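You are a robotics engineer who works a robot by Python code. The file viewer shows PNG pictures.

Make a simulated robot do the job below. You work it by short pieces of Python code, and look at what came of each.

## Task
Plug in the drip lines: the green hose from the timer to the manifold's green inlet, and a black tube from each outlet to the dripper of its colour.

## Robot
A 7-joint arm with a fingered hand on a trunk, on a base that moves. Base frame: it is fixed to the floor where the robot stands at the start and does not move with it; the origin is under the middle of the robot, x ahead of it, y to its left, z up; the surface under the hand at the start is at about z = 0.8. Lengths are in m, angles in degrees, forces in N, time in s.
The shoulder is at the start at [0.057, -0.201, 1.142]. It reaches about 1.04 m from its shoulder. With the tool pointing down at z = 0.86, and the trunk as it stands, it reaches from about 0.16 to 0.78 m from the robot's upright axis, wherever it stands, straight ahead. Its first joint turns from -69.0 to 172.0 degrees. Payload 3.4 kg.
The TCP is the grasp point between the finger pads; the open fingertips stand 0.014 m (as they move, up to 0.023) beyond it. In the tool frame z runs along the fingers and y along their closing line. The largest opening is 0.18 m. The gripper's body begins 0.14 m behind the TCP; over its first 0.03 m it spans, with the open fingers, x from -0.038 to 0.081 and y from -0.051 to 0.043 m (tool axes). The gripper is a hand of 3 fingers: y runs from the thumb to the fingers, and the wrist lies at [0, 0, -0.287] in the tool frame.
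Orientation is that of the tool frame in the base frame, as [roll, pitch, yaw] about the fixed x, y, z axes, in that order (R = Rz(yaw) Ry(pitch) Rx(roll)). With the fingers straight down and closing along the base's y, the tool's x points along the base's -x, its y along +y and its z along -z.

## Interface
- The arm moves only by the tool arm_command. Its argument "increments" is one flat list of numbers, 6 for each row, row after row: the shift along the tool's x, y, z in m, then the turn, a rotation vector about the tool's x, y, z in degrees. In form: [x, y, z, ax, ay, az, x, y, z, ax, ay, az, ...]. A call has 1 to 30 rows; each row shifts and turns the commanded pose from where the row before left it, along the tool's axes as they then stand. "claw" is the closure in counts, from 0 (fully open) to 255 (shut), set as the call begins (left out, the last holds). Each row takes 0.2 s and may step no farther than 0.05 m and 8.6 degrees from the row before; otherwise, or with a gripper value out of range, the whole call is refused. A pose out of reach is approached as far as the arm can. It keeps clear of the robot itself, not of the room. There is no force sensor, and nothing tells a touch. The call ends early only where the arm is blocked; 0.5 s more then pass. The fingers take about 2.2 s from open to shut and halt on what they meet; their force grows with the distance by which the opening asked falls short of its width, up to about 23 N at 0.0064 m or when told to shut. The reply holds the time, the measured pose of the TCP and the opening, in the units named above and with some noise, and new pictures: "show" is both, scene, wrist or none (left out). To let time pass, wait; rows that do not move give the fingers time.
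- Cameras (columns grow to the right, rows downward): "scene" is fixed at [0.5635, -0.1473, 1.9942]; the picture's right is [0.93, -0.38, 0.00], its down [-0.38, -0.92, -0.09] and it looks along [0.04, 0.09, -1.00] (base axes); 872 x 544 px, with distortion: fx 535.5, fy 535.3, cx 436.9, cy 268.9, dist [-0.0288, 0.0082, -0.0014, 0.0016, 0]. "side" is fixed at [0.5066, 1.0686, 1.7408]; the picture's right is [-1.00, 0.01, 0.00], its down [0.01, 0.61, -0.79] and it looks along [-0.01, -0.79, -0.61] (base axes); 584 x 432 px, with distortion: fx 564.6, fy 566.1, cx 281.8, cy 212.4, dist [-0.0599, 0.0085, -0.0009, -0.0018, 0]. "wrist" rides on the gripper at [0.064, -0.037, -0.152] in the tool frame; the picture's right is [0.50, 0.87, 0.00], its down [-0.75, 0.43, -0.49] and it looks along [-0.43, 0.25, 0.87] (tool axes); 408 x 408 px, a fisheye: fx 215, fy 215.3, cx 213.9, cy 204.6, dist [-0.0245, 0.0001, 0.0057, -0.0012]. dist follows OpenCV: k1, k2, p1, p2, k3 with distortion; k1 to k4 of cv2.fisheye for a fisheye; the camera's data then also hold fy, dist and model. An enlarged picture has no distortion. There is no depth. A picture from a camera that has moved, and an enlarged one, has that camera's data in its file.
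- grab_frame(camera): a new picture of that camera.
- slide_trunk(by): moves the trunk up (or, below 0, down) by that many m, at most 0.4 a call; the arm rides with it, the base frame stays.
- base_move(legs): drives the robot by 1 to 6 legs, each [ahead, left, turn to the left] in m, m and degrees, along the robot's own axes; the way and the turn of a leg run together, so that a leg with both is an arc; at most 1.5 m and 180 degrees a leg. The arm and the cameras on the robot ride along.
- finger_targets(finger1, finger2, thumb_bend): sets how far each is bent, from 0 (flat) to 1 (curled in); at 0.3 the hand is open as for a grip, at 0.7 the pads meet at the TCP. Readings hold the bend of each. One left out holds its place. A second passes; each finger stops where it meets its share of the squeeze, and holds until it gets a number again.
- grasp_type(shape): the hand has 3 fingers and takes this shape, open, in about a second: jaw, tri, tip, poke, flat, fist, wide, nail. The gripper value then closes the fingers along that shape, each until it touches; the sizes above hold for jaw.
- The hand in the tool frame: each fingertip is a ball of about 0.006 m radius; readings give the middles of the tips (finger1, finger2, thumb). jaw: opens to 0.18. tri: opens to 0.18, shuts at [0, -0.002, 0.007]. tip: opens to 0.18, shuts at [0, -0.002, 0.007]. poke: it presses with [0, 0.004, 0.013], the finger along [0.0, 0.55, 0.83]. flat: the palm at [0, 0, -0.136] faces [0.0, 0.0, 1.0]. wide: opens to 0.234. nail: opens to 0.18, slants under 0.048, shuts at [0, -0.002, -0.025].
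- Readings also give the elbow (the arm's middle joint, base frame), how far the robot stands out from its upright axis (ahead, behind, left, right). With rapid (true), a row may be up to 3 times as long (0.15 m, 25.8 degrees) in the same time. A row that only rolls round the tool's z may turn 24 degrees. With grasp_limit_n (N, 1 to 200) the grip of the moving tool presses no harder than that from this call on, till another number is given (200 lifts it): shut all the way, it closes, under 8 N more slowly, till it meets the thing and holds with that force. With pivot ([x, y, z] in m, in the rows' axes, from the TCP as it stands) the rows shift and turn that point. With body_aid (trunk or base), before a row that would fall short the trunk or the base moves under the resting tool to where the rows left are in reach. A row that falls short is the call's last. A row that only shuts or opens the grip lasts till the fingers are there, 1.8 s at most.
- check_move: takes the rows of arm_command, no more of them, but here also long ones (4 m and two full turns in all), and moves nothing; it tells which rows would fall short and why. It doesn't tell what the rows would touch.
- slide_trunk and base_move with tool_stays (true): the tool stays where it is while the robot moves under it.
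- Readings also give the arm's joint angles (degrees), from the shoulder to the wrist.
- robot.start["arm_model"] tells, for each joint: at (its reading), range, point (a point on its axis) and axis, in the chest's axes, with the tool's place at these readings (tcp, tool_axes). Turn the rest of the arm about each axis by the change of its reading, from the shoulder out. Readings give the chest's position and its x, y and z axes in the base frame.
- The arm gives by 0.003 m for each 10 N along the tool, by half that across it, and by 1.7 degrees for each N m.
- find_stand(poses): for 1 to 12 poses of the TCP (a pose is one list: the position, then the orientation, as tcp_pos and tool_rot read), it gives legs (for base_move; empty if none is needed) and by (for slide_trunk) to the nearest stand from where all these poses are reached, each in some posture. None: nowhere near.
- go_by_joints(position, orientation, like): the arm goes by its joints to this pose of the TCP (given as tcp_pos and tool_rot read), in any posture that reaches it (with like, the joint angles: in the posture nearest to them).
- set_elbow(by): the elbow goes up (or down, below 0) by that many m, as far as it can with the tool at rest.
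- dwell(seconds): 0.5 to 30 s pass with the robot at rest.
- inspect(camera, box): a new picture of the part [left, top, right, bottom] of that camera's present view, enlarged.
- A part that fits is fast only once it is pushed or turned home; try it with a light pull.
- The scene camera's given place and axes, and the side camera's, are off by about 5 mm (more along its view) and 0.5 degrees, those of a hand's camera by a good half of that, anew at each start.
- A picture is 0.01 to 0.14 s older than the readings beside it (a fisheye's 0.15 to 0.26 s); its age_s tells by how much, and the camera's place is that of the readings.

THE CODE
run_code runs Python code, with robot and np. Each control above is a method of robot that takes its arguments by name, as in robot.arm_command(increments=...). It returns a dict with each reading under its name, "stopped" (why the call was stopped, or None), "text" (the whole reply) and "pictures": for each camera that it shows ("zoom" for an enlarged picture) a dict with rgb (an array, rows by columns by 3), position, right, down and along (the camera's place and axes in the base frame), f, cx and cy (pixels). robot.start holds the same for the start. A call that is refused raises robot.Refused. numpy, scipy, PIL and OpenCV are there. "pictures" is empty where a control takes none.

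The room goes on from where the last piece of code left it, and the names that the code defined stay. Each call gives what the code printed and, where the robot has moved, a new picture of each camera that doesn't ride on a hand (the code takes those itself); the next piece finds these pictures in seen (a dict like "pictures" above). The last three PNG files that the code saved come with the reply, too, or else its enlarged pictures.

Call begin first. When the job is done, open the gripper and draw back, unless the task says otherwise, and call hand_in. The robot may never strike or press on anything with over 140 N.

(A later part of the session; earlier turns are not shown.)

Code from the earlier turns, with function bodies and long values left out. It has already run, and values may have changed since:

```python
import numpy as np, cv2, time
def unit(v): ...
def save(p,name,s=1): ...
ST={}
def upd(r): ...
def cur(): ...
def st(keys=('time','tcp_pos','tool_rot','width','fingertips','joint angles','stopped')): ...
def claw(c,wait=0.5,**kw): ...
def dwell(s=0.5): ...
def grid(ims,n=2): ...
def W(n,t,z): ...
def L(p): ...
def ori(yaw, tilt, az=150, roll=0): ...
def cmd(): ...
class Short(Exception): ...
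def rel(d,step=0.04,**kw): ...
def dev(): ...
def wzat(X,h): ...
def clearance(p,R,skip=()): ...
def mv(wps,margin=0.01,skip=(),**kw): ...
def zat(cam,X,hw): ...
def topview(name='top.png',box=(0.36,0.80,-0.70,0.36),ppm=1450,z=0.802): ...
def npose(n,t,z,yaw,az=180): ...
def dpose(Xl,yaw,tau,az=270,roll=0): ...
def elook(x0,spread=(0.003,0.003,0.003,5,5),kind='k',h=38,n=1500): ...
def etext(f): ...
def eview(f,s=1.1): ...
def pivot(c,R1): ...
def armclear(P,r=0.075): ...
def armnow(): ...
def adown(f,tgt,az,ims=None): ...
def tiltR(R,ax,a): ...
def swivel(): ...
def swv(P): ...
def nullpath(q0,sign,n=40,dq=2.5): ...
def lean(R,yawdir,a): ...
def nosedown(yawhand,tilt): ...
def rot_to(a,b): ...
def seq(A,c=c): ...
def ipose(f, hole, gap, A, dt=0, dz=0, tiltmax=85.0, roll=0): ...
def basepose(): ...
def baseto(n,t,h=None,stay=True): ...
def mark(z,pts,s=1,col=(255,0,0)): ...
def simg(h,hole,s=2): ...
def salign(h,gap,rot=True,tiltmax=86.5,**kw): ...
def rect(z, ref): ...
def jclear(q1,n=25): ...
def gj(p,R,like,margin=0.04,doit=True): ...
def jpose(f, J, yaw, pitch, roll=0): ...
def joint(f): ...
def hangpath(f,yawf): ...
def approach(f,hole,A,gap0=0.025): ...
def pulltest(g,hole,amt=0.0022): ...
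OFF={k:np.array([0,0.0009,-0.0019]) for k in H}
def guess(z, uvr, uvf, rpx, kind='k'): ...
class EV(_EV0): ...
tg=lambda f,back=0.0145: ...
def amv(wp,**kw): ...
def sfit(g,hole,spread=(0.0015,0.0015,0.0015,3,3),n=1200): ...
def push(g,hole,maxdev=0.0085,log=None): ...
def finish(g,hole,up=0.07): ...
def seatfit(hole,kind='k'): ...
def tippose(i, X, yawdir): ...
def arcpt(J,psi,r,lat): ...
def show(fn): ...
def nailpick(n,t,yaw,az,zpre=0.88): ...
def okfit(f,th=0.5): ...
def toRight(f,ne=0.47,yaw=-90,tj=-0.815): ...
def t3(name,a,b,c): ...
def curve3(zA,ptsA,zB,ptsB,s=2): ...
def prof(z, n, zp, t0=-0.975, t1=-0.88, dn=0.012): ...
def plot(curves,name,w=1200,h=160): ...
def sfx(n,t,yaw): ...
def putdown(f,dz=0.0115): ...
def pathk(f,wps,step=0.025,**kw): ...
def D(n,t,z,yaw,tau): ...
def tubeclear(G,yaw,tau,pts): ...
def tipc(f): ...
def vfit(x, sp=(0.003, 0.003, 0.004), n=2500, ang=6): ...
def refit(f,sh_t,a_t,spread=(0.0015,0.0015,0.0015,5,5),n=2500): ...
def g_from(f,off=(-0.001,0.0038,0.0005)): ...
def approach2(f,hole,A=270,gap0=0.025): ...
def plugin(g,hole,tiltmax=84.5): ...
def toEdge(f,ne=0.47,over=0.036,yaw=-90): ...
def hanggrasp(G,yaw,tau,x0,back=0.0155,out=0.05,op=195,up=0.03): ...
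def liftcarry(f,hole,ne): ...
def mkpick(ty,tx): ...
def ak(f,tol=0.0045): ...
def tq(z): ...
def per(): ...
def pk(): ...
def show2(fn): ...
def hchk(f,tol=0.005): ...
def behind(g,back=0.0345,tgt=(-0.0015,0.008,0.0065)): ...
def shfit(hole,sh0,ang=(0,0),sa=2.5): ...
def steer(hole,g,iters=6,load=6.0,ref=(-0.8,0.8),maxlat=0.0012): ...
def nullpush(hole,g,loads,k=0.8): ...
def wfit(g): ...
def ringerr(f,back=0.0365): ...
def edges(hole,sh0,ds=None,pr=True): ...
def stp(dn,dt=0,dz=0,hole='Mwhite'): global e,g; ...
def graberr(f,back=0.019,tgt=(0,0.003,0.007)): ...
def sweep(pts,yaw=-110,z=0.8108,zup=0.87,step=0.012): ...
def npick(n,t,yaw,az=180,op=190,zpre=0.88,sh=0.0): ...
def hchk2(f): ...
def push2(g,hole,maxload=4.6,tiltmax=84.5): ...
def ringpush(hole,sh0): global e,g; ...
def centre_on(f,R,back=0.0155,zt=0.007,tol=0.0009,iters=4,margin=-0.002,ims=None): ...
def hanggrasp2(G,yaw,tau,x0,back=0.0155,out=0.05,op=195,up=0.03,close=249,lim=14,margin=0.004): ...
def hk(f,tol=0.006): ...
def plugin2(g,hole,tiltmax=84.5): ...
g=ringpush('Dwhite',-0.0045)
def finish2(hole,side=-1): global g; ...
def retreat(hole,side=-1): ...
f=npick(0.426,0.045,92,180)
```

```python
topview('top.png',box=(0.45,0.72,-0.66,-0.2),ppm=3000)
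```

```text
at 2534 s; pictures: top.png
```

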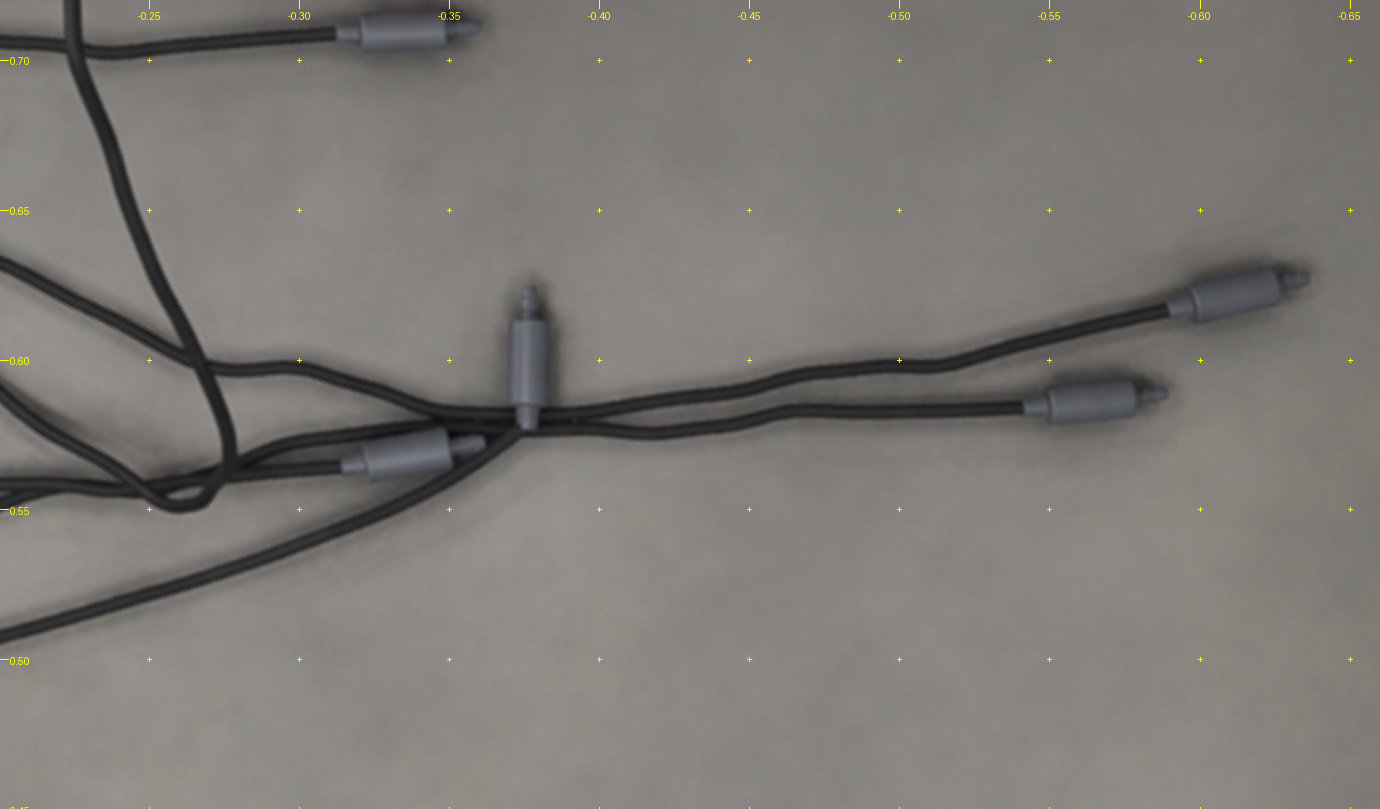

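```python
putdown(f,dz=f['x'][2]-0.8035)
mv([(W(0.40,0.05,0.95),ori(50,0,180)),(W(0.40,-0.20,0.97),ori(20,0,180)),(W(0.43,-0.38,0.97),ori(0,0,180))],step=0.04)
baseto(0.02,-0.24,0,stay=True)
def npick2(n,t,yaw,az=180,op=195,shift=0.0,dz=0.0,close=243,firm=13,zpre=0.88,pitch=0,z0=0.8025):
    if ST.get('shape')!='nail': upd(robot.grasp_type(shape='nail'))
    claw(op,0.8,grasp_limit_n=200)
    a=np.array([np.cos(np.radians(yaw)),np.sin(np.radians(yaw))])
    if zpre: amv(npose(n,t,zpre,yaw,az))
    amv(npose(n,t,z0+0.033,yaw,az),margin=0.002); dwell(0.5)
    f=elook(np.array([n+0.0145*a[0],t+0.0145*a[1],z0,yaw,pitch]),(0.004,0.004,0.002,6,4),h=42,n=2500); etext(f)
    if f['q'][0][0]<0.33: save(eview(f,1.3),'bad.png'); raise Short('fit')
    def tgt(f,zt):
        x=np.array(f['x']); R=ori(x[3],0,az)
        # rescale along the viewing ray so that the plug sits at its known height
        C=f['sh']-(0.0145-shift)*f['a']; cam=np.array(f['views'][0]['z']['position']) if isinstance(f['views'][0],dict) and 'z' in f['views'][0] else cur()[0]+cur()[1]@np.array([0.064,-0.037,-0.152])
        C=cam+(C-cam)*(z0-cam[2])/(C[2]-cam[2])
        return C-R@np.array([-0.0003,-0.0042,zt]),R
    p,R=tgt(f,-0.0175); mv([(p,R)],step=0.012,margin=-0.03,free=False); dwell(0.5)
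    f=elook(f['x'],(0.002,0.002,0.001,3,2),h=48); etext(f); ims=[eview(f)]
    if f['q'][0][0]<0.33: save(ims[0],'bad.png'); raise Short('fit')
    p,R=tgt(f,-0.0218+dz); pm=cur()[0]; pc=cmd()[0]
    p[:2]+= 0.5*(pc-pm)[:2]
    mv([(p,R)],margin=-0.03,free=False); dwell(0.5); print('  down',dev())
    s0=cur()[1].T@(f['sh']-cur()[0]); a0=cur()[1].T@f['a']
    claw(close,0.6,grasp_limit_n=5); print('  shut',ST['fingertips'])
    rel((0,0,0.012),step=0.006,free=False)
    claw(close,0.5,grasp_limit_n=firm)
    f=refit(f,s0,a0,spread=(0.003,0.003,0.002,8,5)); etext(f); print('  held',ST['fingertips']); ims.append(eview(f))
    save(grid(ims,2),'pick.png')
    return f
topview('top.png',box=(0.45,0.72,-0.66,-0.2),ppm=2000)
```

```text
put [ 0.4  1.3 -1. ]
 base [ 0.016 -0.244  0.287] None tool moved [0.     0.0026 0.0008]
at 2549 s; pictures: scene, side, top.png
```

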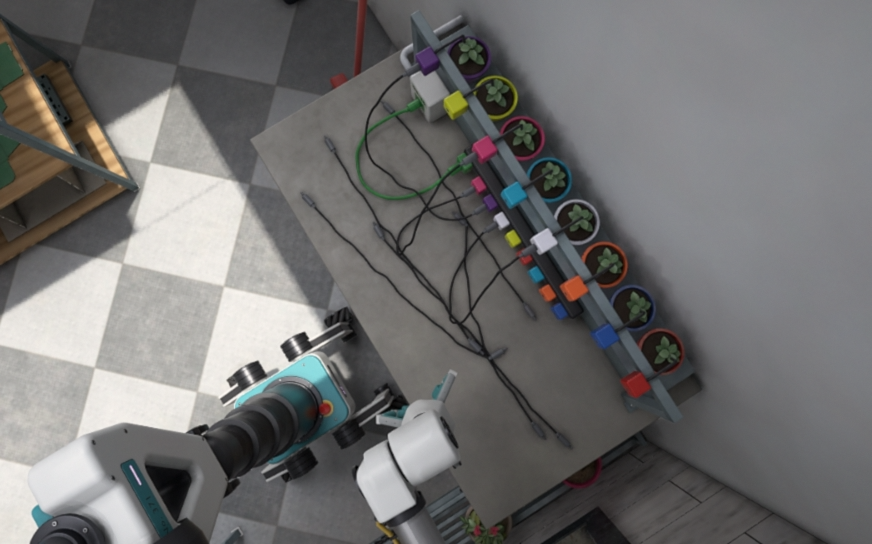

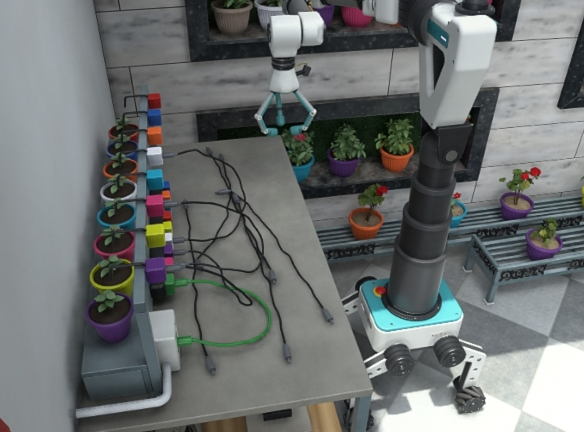

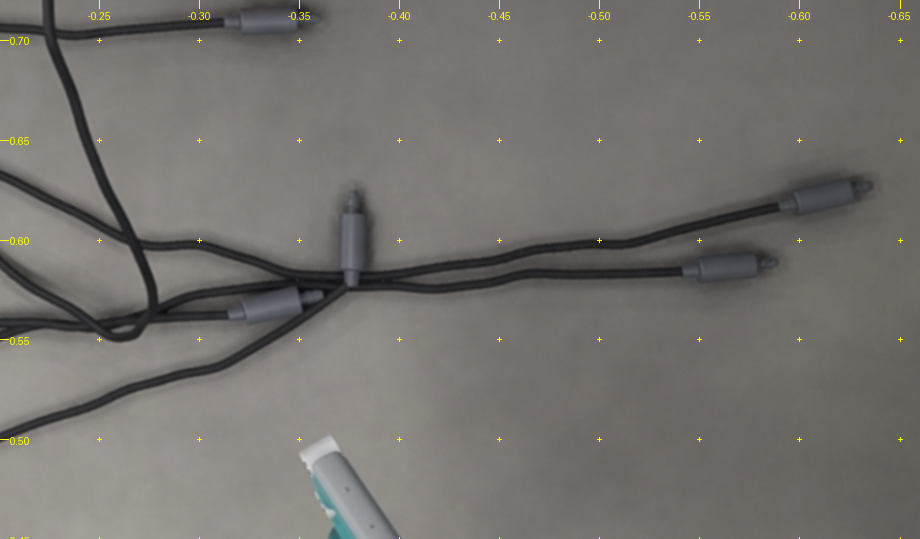

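```python
amv(npose(0.55,-0.40,0.92,0,180),step=0.04)
f=npick2(0.599,-0.377,0,180,op=210,shift=0.003,dz=0.001,z0=0.8033)
print(st(('joint angles',)))
```

```text
tool: sh [-14.7  -1.    7. ] a [-0.999 -0.043 -0.022] | x [ 0.6133 -0.3768  0.804  -2.2026  1.3066] [(0.55, 0.98, 1.0)] [ 1.1 -1.5  0.2]
 tool: sh [-12.5  -2.7 -19.6] a [-1.     0.021  0.005] | x [ 0.6153 -0.3763  0.8039 -0.9818 -0.461 ] [(0.64, 0.91, 1.0)] [ 1.1 -1.1  0.6]
  down [ 0.6 -1.4  3.6]
  shut [[0.0108, 0.0076, -0.0267], [-0.0115, 0.008, -0.0259], [-0.0004, -0.0148, -0.0257]]
 tool: sh [ -9.7  -0.8 -19.7] a [-0.976  0.218  0.022] | x [ 0.6134 -0.3739  0.8127 11.3996 -1.0623] [(0.51, 0.73, 0.63)] [-0.1 -0.2 -1.1]
  held [[0.0078, 0.0065, -0.0253], [-0.0091, 0.0077, -0.0267], [-0.0007, -0.0143, -0.026]]
{'joint angles': [73.9, 34.8, -96.8, 96.5, 73.3, -75.4, -24.1]}
None
at 2562 s; pictures: scene, side, pick.png
```

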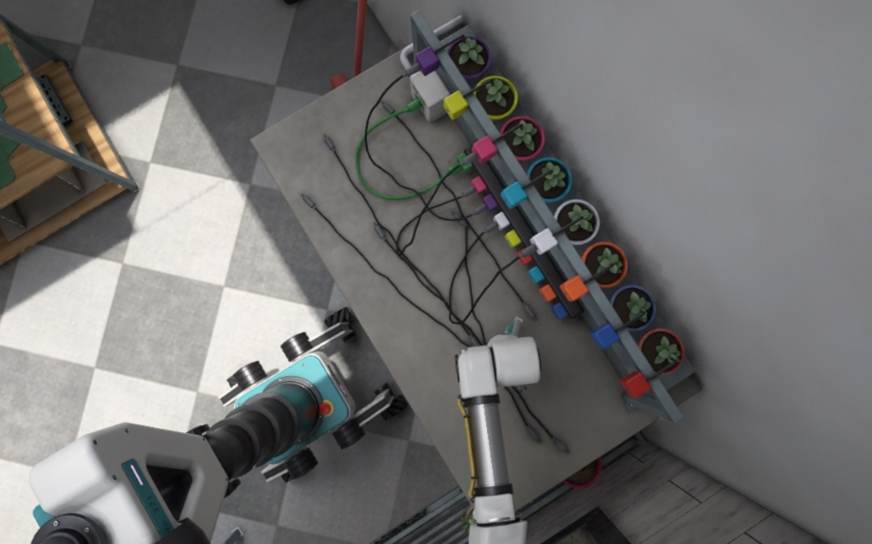

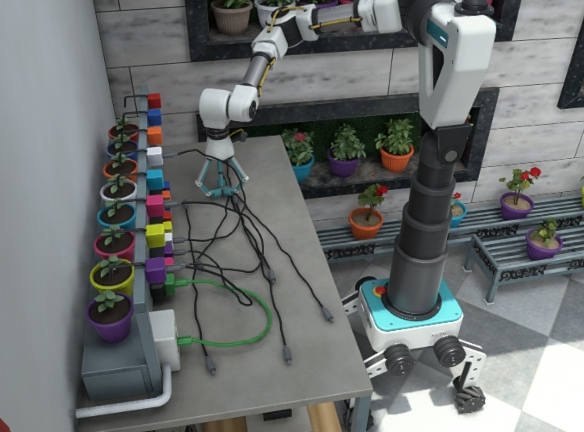

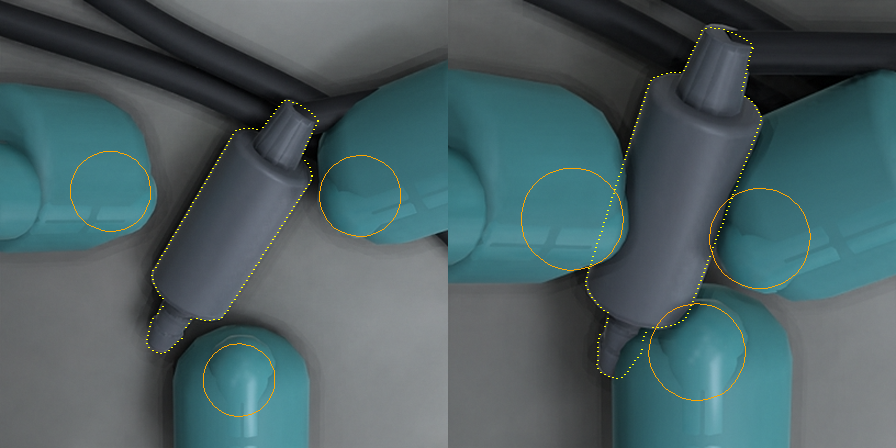

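```python
J=joint(f); print(J)
amv(jpose(f,np.array([0.572,-0.38,0.832]),5,0),step=0.01,margin=0.002); hchk2(f)
amv(jpose(f,np.array([0.52,-0.43,0.828]),-45,0),step=0.015,margin=0.002); hchk2(f)
amv(jpose(f,np.array([0.485,-0.52,0.816]),-88,0),step=0.015,margin=0.002); hchk2(f)
putdown(f,dz=f['x'][2]-0.8035)
C=L(f['sh']-0.0145*f['a'])
f=npick2(C[0],C[1],f['x'][3],180,zpre=None)
```

```text
[ 0.5778 -0.3811  0.8133]
 tool: sh [ -9.6  -0.7 -19.9] a [-0.975  0.22  -0.029] | x [ 0.608  -0.3788  0.8305  5.0726  3.0318] [(0.42, 0.73, 0.6)] [0.8 0.1 0.5]
 tool: sh [ -9.4  -0.7 -19.7] a [-0.964  0.256 -0.074] | x [  0.5445  -0.4551   0.8276 -42.7454   2.6973] [(0.41, 0.74, 0.57)] [-0.6  0.1  1.4]
 tool: sh [ -9.3  -0.5 -20. ] a [-0.961  0.256 -0.108] | x [  0.4866  -0.556    0.8155 -88.0906   1.9896] [(0.4, 0.7, 0.48)] [-0.5 -0.7  0.7]
  put [-0.2 -0.8  0.2]
 tool: sh [-13.8  -7.9   5.6] a [-0.998 -0.049 -0.026] | x [  0.4814  -0.5534   0.805  -90.8645   1.5675] [(0.46, 0.98, 1.0)] [-0.2  0.1 -0.2]
 tool: sh [-15.1  -3.7 -21.5] a [-1.     0.003 -0.014] | x [  0.4816  -0.5539   0.8055 -90.5543   0.9423] [(0.43, 0.95, 1.0)] [-1.  -0.2  0. ]
  down [-1.1 -0.9  0.9]
  shut [[0.0103, 0.0063, -0.0257], [-0.0112, 0.0071, -0.0259], [-0.0005, -0.0148, -0.0259]]
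 tool: sh [-16.3  -4.7 -23.4] a [-0.995 -0.086 -0.046] | x [  0.4804  -0.5558   0.816  -95.6936   2.7626] [(0.43, 0.81, 0.65)] [-1.  -1.1  1.4]
  held [[0.008, 0.0051, -0.0263], [-0.0088, 0.0063, -0.0269], [-0.0004, -0.015, -0.0259]]
at 2581 s; pictures: scene, side, pick.png
```

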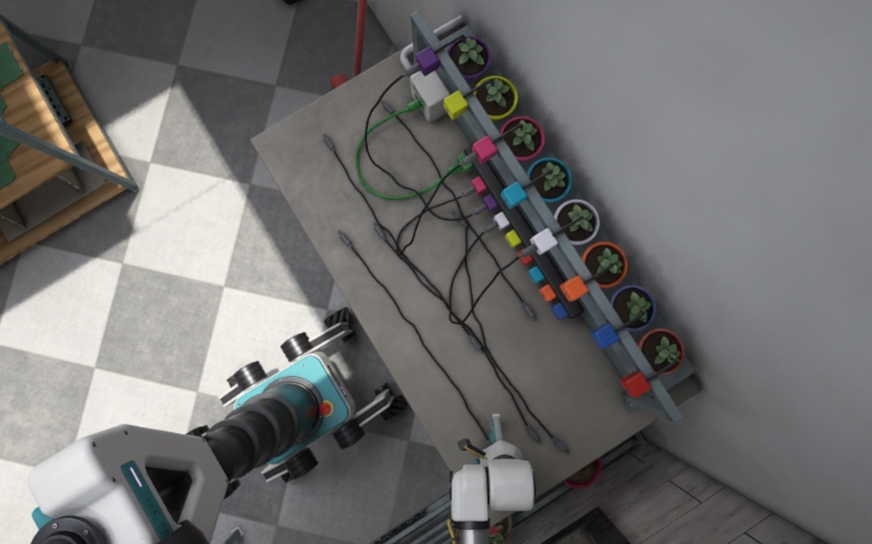

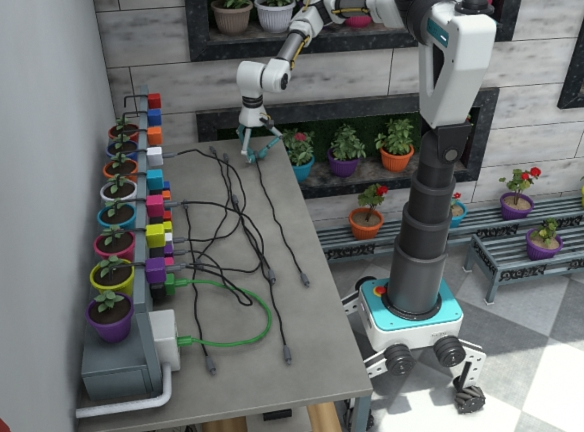

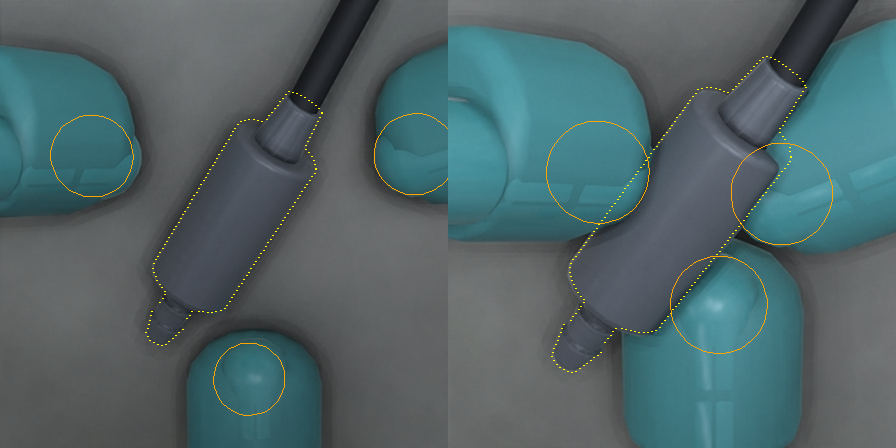

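```python
f=toEdge(f,0.47,over=0.035)
claw(208,1.2,grasp_limit_n=200); dwell(0.8)
rel((0,0,0.035),step=0.008); dwell(1.0)
X=W(0.465,-0.725,0.765)
w=wzat(X,45); s=zat('scene',X,35)
save(grid([w,s]),'a.png')
```

```text
tool: sh [-15.7  -5.4 -24.7] a [-0.995 -0.094 -0.036] | x [  0.4678  -0.6964   0.8206 -90.7007  -0.6902] [(0.47, 0.78, 0.59)] [-0.6  0.1 -1.5]
 tool: sh [-16.1  -5.  -23.6] a [-0.994 -0.084 -0.063] | x [  0.4696  -0.751    0.7829 -89.2761 -14.5021] [(0.53, 0.77, 0.64)] [-0.6 -1.3  0.1]
joint [ 0.4692 -0.7159  0.792 ] (0.094, 'rwall', 'fore')
at 2593 s; pictures: scene, side, a.png
```

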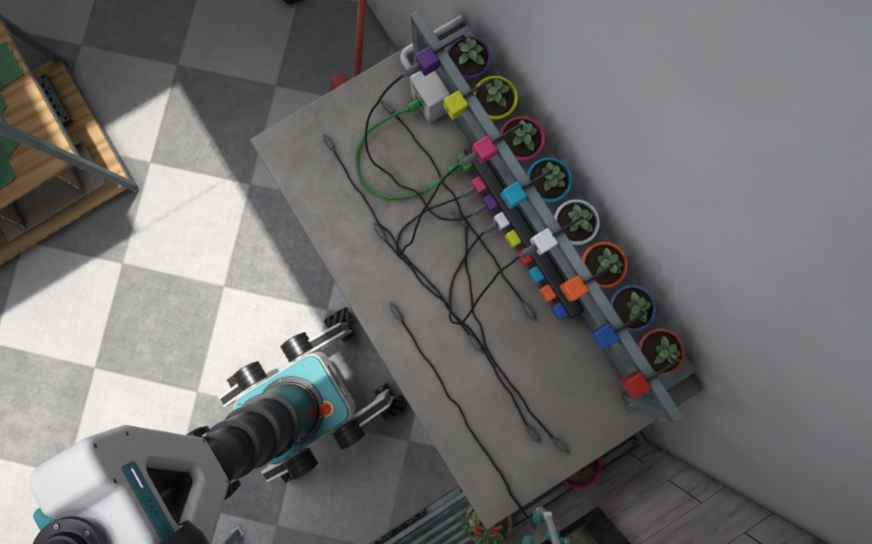

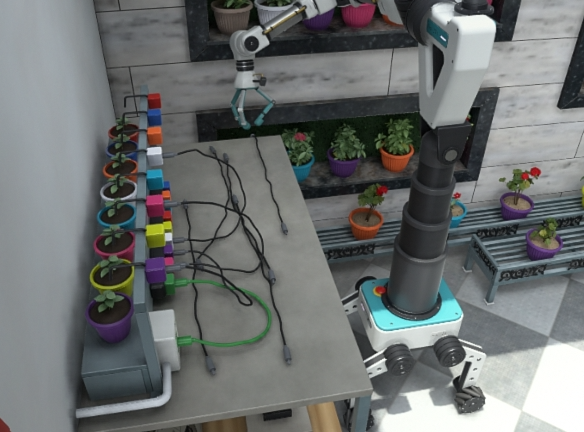

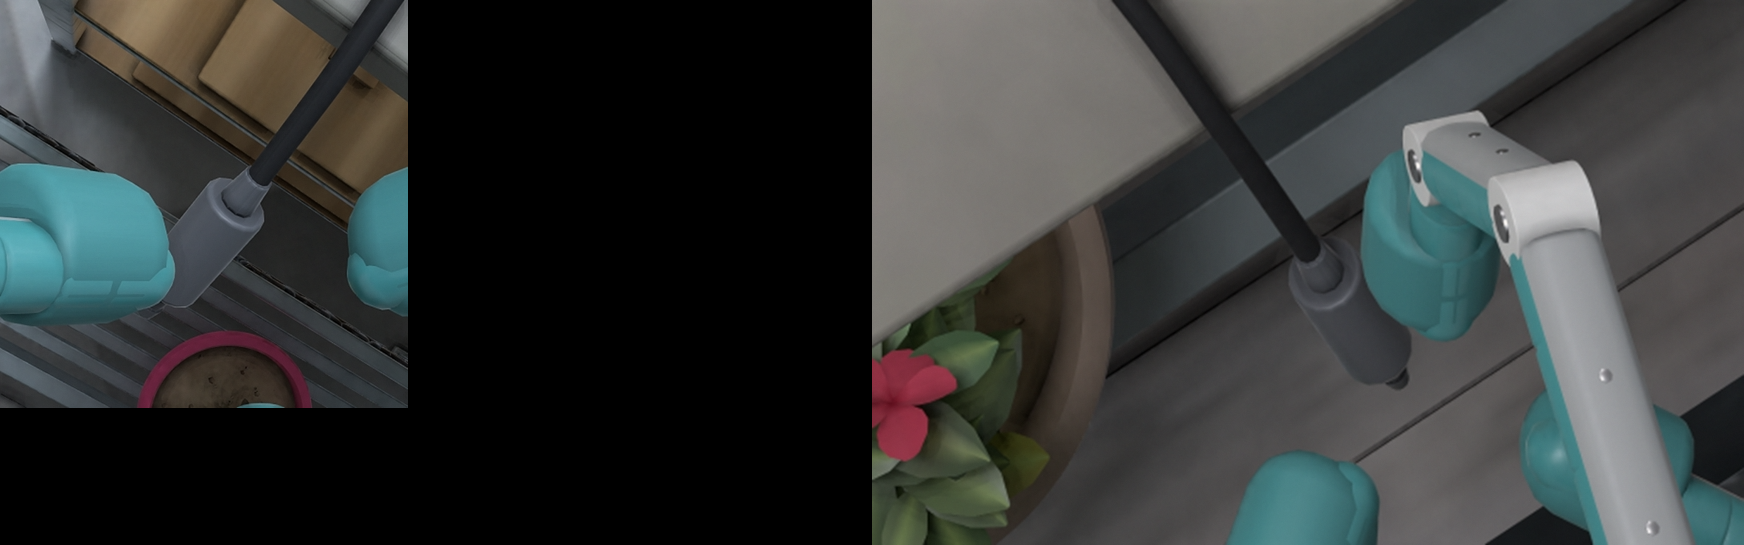

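```python
f=elook(np.array([0.467,-0.738,0.765,-90,-42]),(0.004,0.005,0.006,6,8),n=4000); etext(f)
G=L(f['sh']-0.018*f['a']); x0=np.array(f['x']); print(G)
save(eview(f,1.0),'a.png')
upd(robot.grasp_type(shape='jaw')) if False else None
ft0=ST['fingertips']; sh0=ST['shape']
ST['fingertips']=[[0.0205,0.012,0.007],[-0.0205,0.012,0.007],[0,-0.024,0.007]]
for tau in (10,15,20,25,30,35): print(tau,clearance(*dpose(G,-88,tau)))
ST['fingertips']=ft0
```

```text
tool: sh [-22.9  -9.4  25.8] a [-0.94  -0.068  0.333] | x [  0.4656  -0.7428   0.7686 -88.5266 -37.5359] [(0.59, 0.84, 0.75)] [ 0.7 -1.   0.6]
[ 0.4653 -0.7285  0.7796]
10 (0.0088, 'table', (-0.043, 0.025, -0.022))
15 (0.0058, 'table', (-0.043, 0.025, -0.022))
20 (0.0033, 'table', (-0.043, 0.025, -0.022))
25 (0.0014, 'table', (-0.043, 0.025, -0.022))
30 (0.0002, 'table', (-0.043, 0.025, -0.022))
35 (-0.0008, 'table', (-0.043, 0.025, -0.022))
at 2593 s; pictures: a.png
```

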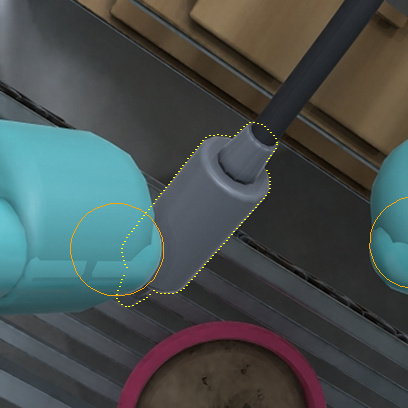

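```python
rel((0,-0.01,0.04),step=0.02)
G=L(f['sh']-0.0165*f['a'])
f=hanggrasp2(G,-88,26,x0,back=0.0165,out=0.04,op=204,margin=0.003)
print(st(('joint angles',)))
```

```text
tool: sh [-0.1 39.5 30.2] a [ 0.015 -0.446  0.895] | x [  0.4664  -0.7455   0.7687 -88.7822 -37.5372] [(0.7, 0.93, 1.0)] [ 0.2 -0.4 -0.3]
 tool: sh [ 0.6 -6.4 41.3] a [ 0.033 -0.484  0.874] | x [  0.4658  -0.7458   0.7681 -90.2922 -35.0457] [(0.71, 0.98, 1.0)] [0.5 0.  0.2]
 tool: sh [-0.7 -6.8 19.3] a [ 0.024 -0.472  0.881] | x [  0.4663  -0.7456   0.7681 -89.8147 -36.0571] [(0.64, 0.91, 0.97)] [-0.2 -0.9  0.5]
 tool: sh [-0.3 -6.7 20.2] a [ 0.026 -0.48   0.877] | x [  0.465   -0.745    0.7674 -89.9542 -35.5148] [(0.64, 0.89, 0.97)] [-0.7 -2.3  0. ]
 tool: sh [-0.9 -7.  19.7] a [ 0.02  -0.478  0.878] | x [  0.4662  -0.7443   0.7687 -89.7939 -35.7474] [(0.64, 0.92, 0.97)] [-0.4 -2.5  1. ]
 tool: sh [-0.6 -7.2 20.1] a [ 0.019 -0.478  0.878] | x [  0.4662  -0.7445   0.7684 -89.7752 -35.7366] [(0.64, 0.92, 0.97)] [-0.7 -3.4  0.6]
  centre [-0.9  0.7  5.6]
[[0.0109, 0.0065, 0.0069], [-0.0115, 0.005, 0.0069], [0.0002, -0.0096, 0.0074]] 0.012
[[0.0101, 0.0061, 0.0067], [-0.0099, 0.0045, 0.0071], [-0.0001, -0.0082, 0.0046]] 0.0126
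 tool: sh [ 1.7 -4.5 22.7] a [ 0.042 -0.368  0.929] | x [  0.4651  -0.7408   0.7642 -91.1016 -42.4729] [(0.42, 0.56, 0.42)] [ 0.4 -0.6  0.7]
{'joint angles': [61.7, 69.0, -98.0, 114.1, 47.0, -84.0, -34.9]}
None
at 2613 s; pictures: scene, side, hg.png
```

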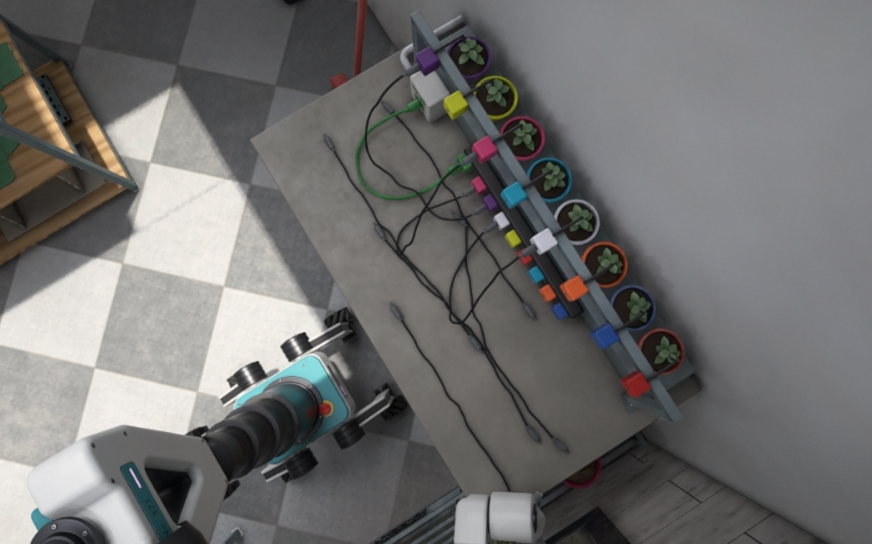

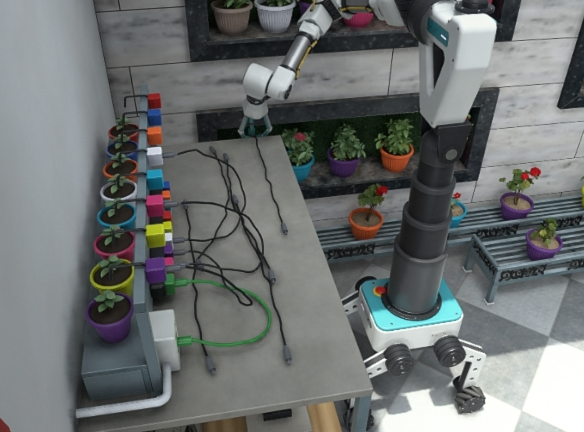

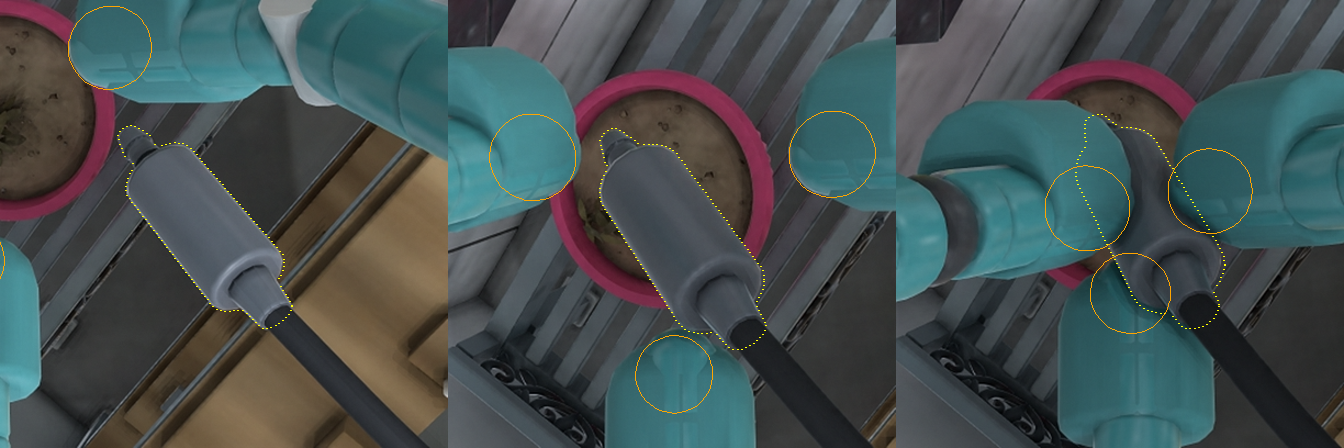

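```python
f=refit(f,np.array([0.0,-0.001,0.022]),unit(np.array([0.0,-0.2,1])),spread=(0.0012,0.0012,0.0015,4,4)); etext(f)
pathk(f,[D(0.466,-0.735,0.81,-88,22),D(0.468,-0.72,0.855,-88,20)],margin=-0.004)
f=refit(f,f['sh_t'],f['a_t'],spread=(0.0012,0.0012,0.0015,4,4)); etext(f)
save(eview(f,1.2),'a.png')
```

```text
tool: sh [ 2.  -4.6 22.5] a [ 0.034 -0.35   0.936] | x [  0.4648  -0.7408   0.7645 -90.495  -43.5855] [(0.43, 0.59, 0.44)] [ 0.4 -0.6  0.7]
   gaps [18.8 18.2 17.3] sh [ 2.  -4.  22.6] a [ 0.05 -0.34  0.94] (0.47, 0.56, 0.44) [ 0.6 -0.6 -0.7]
   gaps [19.3 17.6 16.3] sh [ 1.9 -3.6 23.1] a [ 0.04 -0.34  0.94] (0.48, 0.6, 0.45) [-0.6 -1.3  0.2]
 tool: sh [ 1.8 -3.4 23.3] a [ 0.036 -0.336  0.941] | x [  0.4645  -0.7292   0.8395 -91.3113 -50.5972] [(0.48, 0.59, 0.46)] [-0.6 -1.3  0.2]
at 2616 s; pictures: scene, side, k.png, a.png
```

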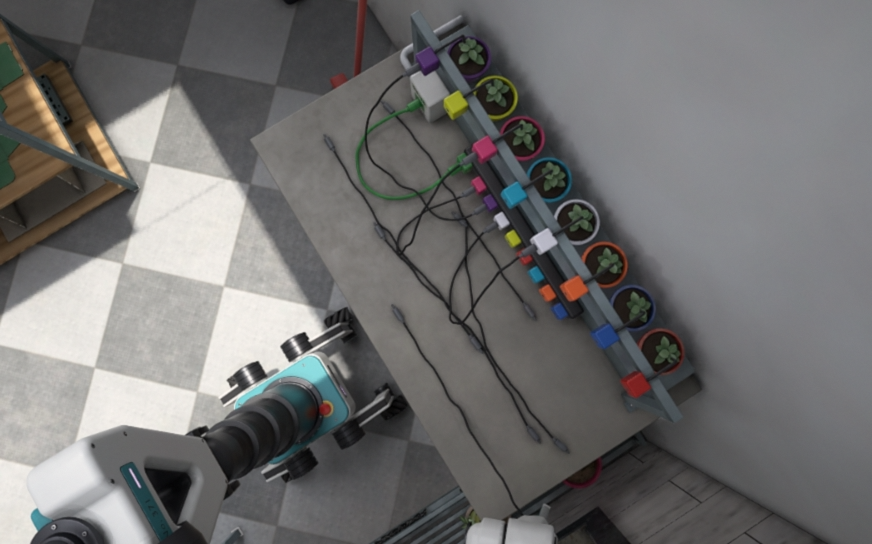

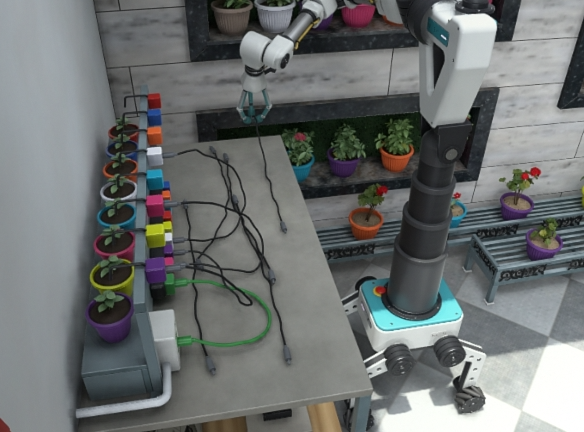

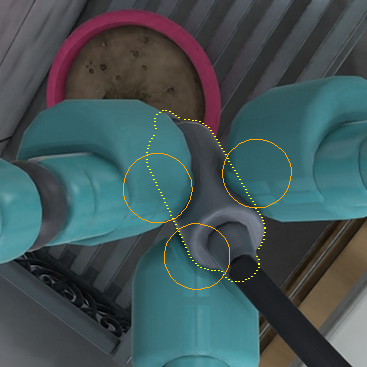

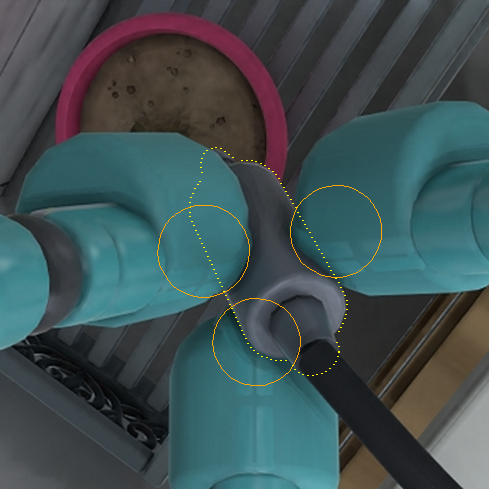

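```python
pathk(f,[D(0.49,-0.66,0.875,-84,24),D(0.55,-0.57,0.885,-70,32),D(0.61,-0.50,0.885,-52,44)])
baseto(-0.10,-0.06,0,stay=True); hk(f)
pathk(f,[D(0.655,-0.44,0.875,-28,60),D(0.675,-0.38,0.865,-6,70)])
print(st(('joint angles',)))
```

```text
gaps [19.  17.8 17.2] sh [ 1.8 -3.7 23.6] a [ 0.04 -0.36  0.93] (0.43, 0.59, 0.42) [0.5 0.9 1. ]
   gaps [19.  17.7 17.4] sh [ 1.6 -2.9 23.1] a [ 0.07 -0.33  0.94] (0.39, 0.61, 0.43) [-1.3 -1.  -0.1]
   gaps [19.  17.7 17.4] sh [ 1.5 -2.4 23.4] a [ 0.05 -0.31  0.95] (0.4, 0.59, 0.44) [-1.4  0.5  0.5]
 base [-0.092 -0.061 -0.213] None tool moved [ 0.0005 -0.0052 -0.002 ]
   gaps [19.  17.7 17.4] sh [ 1.3 -1.7 24.3] a [ 0.01 -0.27  0.96] (0.46, 0.61, 0.45) [0. 0. 0.]
   gaps [20.8 18.3 17.3] sh [ 0.9 -0.9 24.7] a [-0.01 -0.22  0.98] (0.47, 0.63, 0.46) [1.  1.3 1.7]
   gaps [20.8 18.3 17.3] sh [ 1.2 -1.9 24.8] a [ 0.01 -0.25  0.97] (0.48, 0.62, 0.47) [0.4 1.4 0.2]
{'joint angles': [69.0, 50.9, -116.1, 85.6, -27.7, -47.7, -49.5]}
None
at 2629 s; pictures: scene, side, k.png
```

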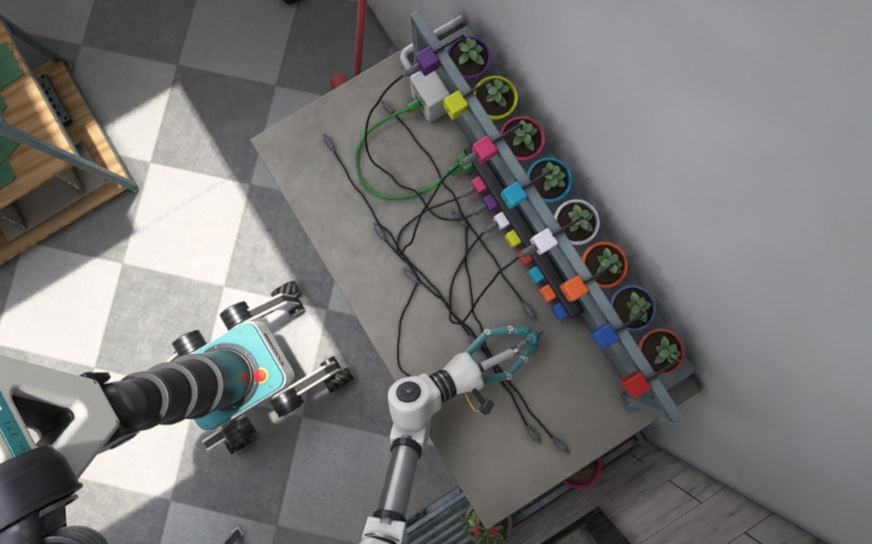

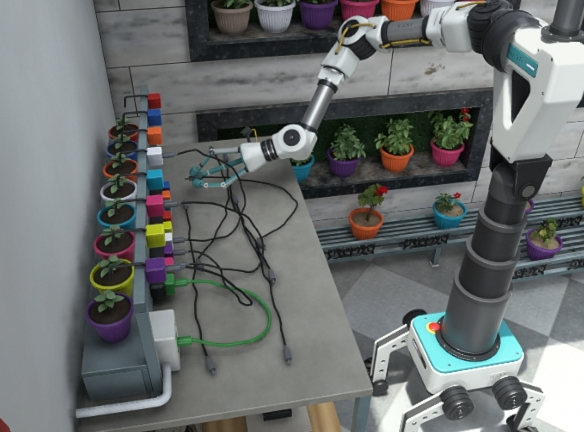

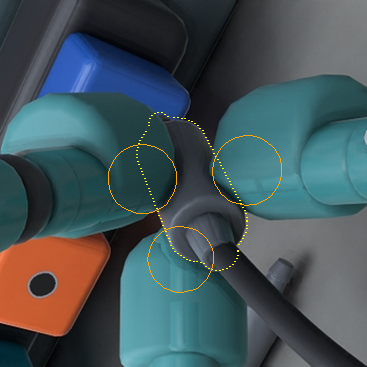

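```python
pathk(f,[D(0.68,-0.31,0.858,-3,75),D(0.684,-0.245,0.856,-2,76)],step=0.015)
a=zat('side',W(0.6,-0.22,0.9),75); b=zat('scene',W(0.6,-0.22,0.9),110); save(grid([a,b]),'a.png')
```

```text
gaps [18.8 16.7 17.1] sh [ 1.2 -1.6 24.9] a [ 0.03 -0.25  0.97] (0.46, 0.51, 0.48) [-1.1  0.1  1.6]
   gaps [19.3 16.7 16.4] sh [ 0.7 -1.5 26. ] a [ 0.02 -0.26  0.97] (0.46, 0.48, 0.46) [-0.3  0.8  0.4]
at 2632 s; pictures: scene, side, k.png, a.png
```

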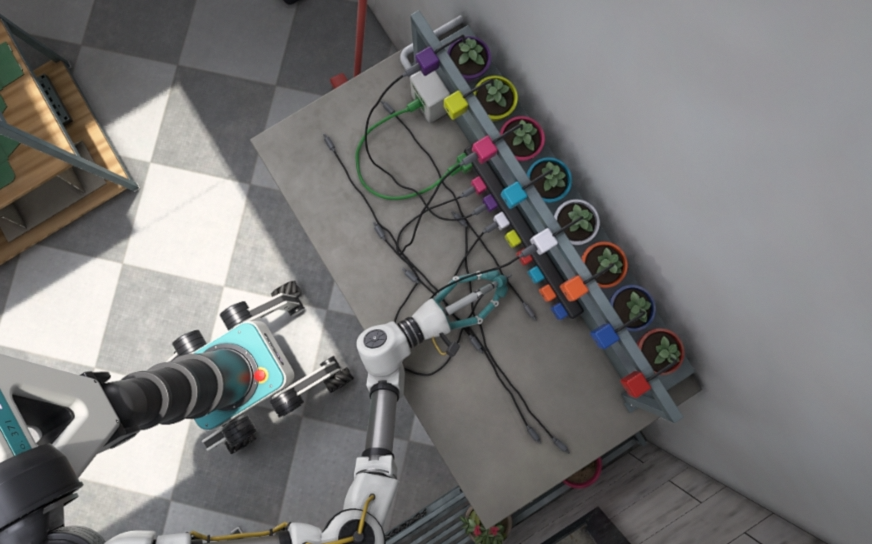

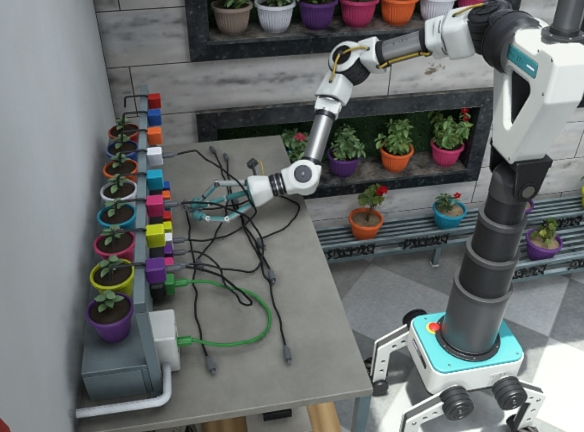

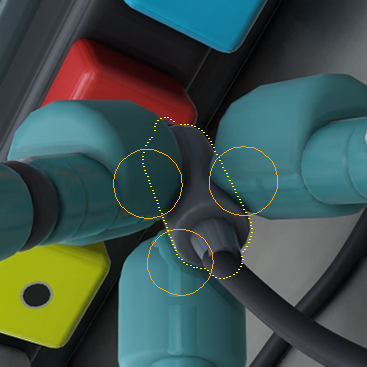

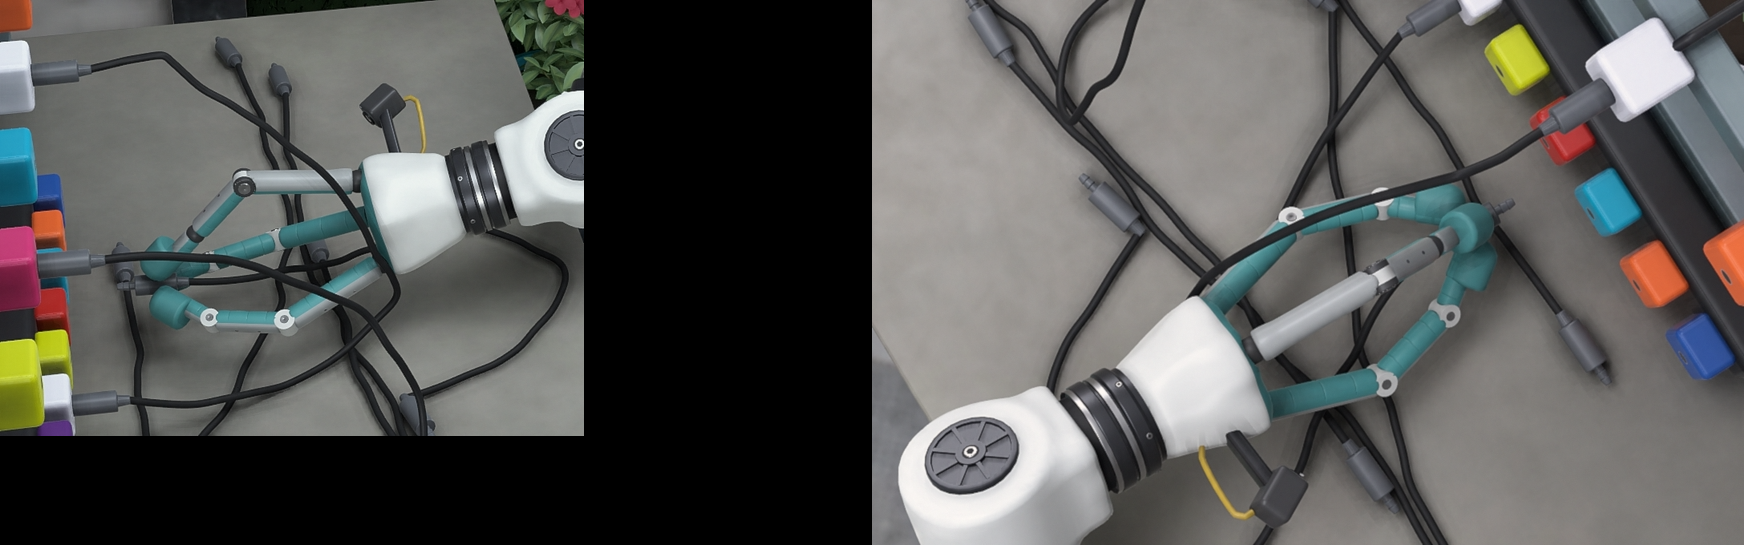

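```python
pathk(f,[D(0.686,-0.20,0.852,-1,76)],step=0.012)
g=approach2(f,'Myellow')
save(grid(simg(g,'Myellow')),'a.png'); print(st(('joint angles','tool_rot')))
```

```text
gaps [19.3 16.7 16.4] sh [ 0.7 -1.5 26.4] a [ 0.03 -0.26  0.97] (0.48, 0.48, 0.43) [0.8 0.5 0.9]
 tool: sh [ 0.4 -1.4 27.4] a [ 0.04  -0.266  0.963] | x [ 0.7045 -0.202   0.848  -3.6768  1.4844] [(0.51, 0.44, 0.45)] [0.8 0.5 0.9]
  tip [-26.5  -0.8   2.6] sh [-38.1  -1.3   2.9] ang [ 2.5 -1. ] tool [-0.9  3.4 26.4] [(0.51, 0.66, 0.58), (0.4, 0.48, 0.63)] dev [-0.2 -1.   1.7]
{'joint angles': [64.4, 32.9, -114.2, 79.2, -30.5, -54.7, -50.7], 'tool_rot': [-105.3, 0.4, -77.9]}
None
at 2638 s; pictures: scene, side, k.png, a.png
```

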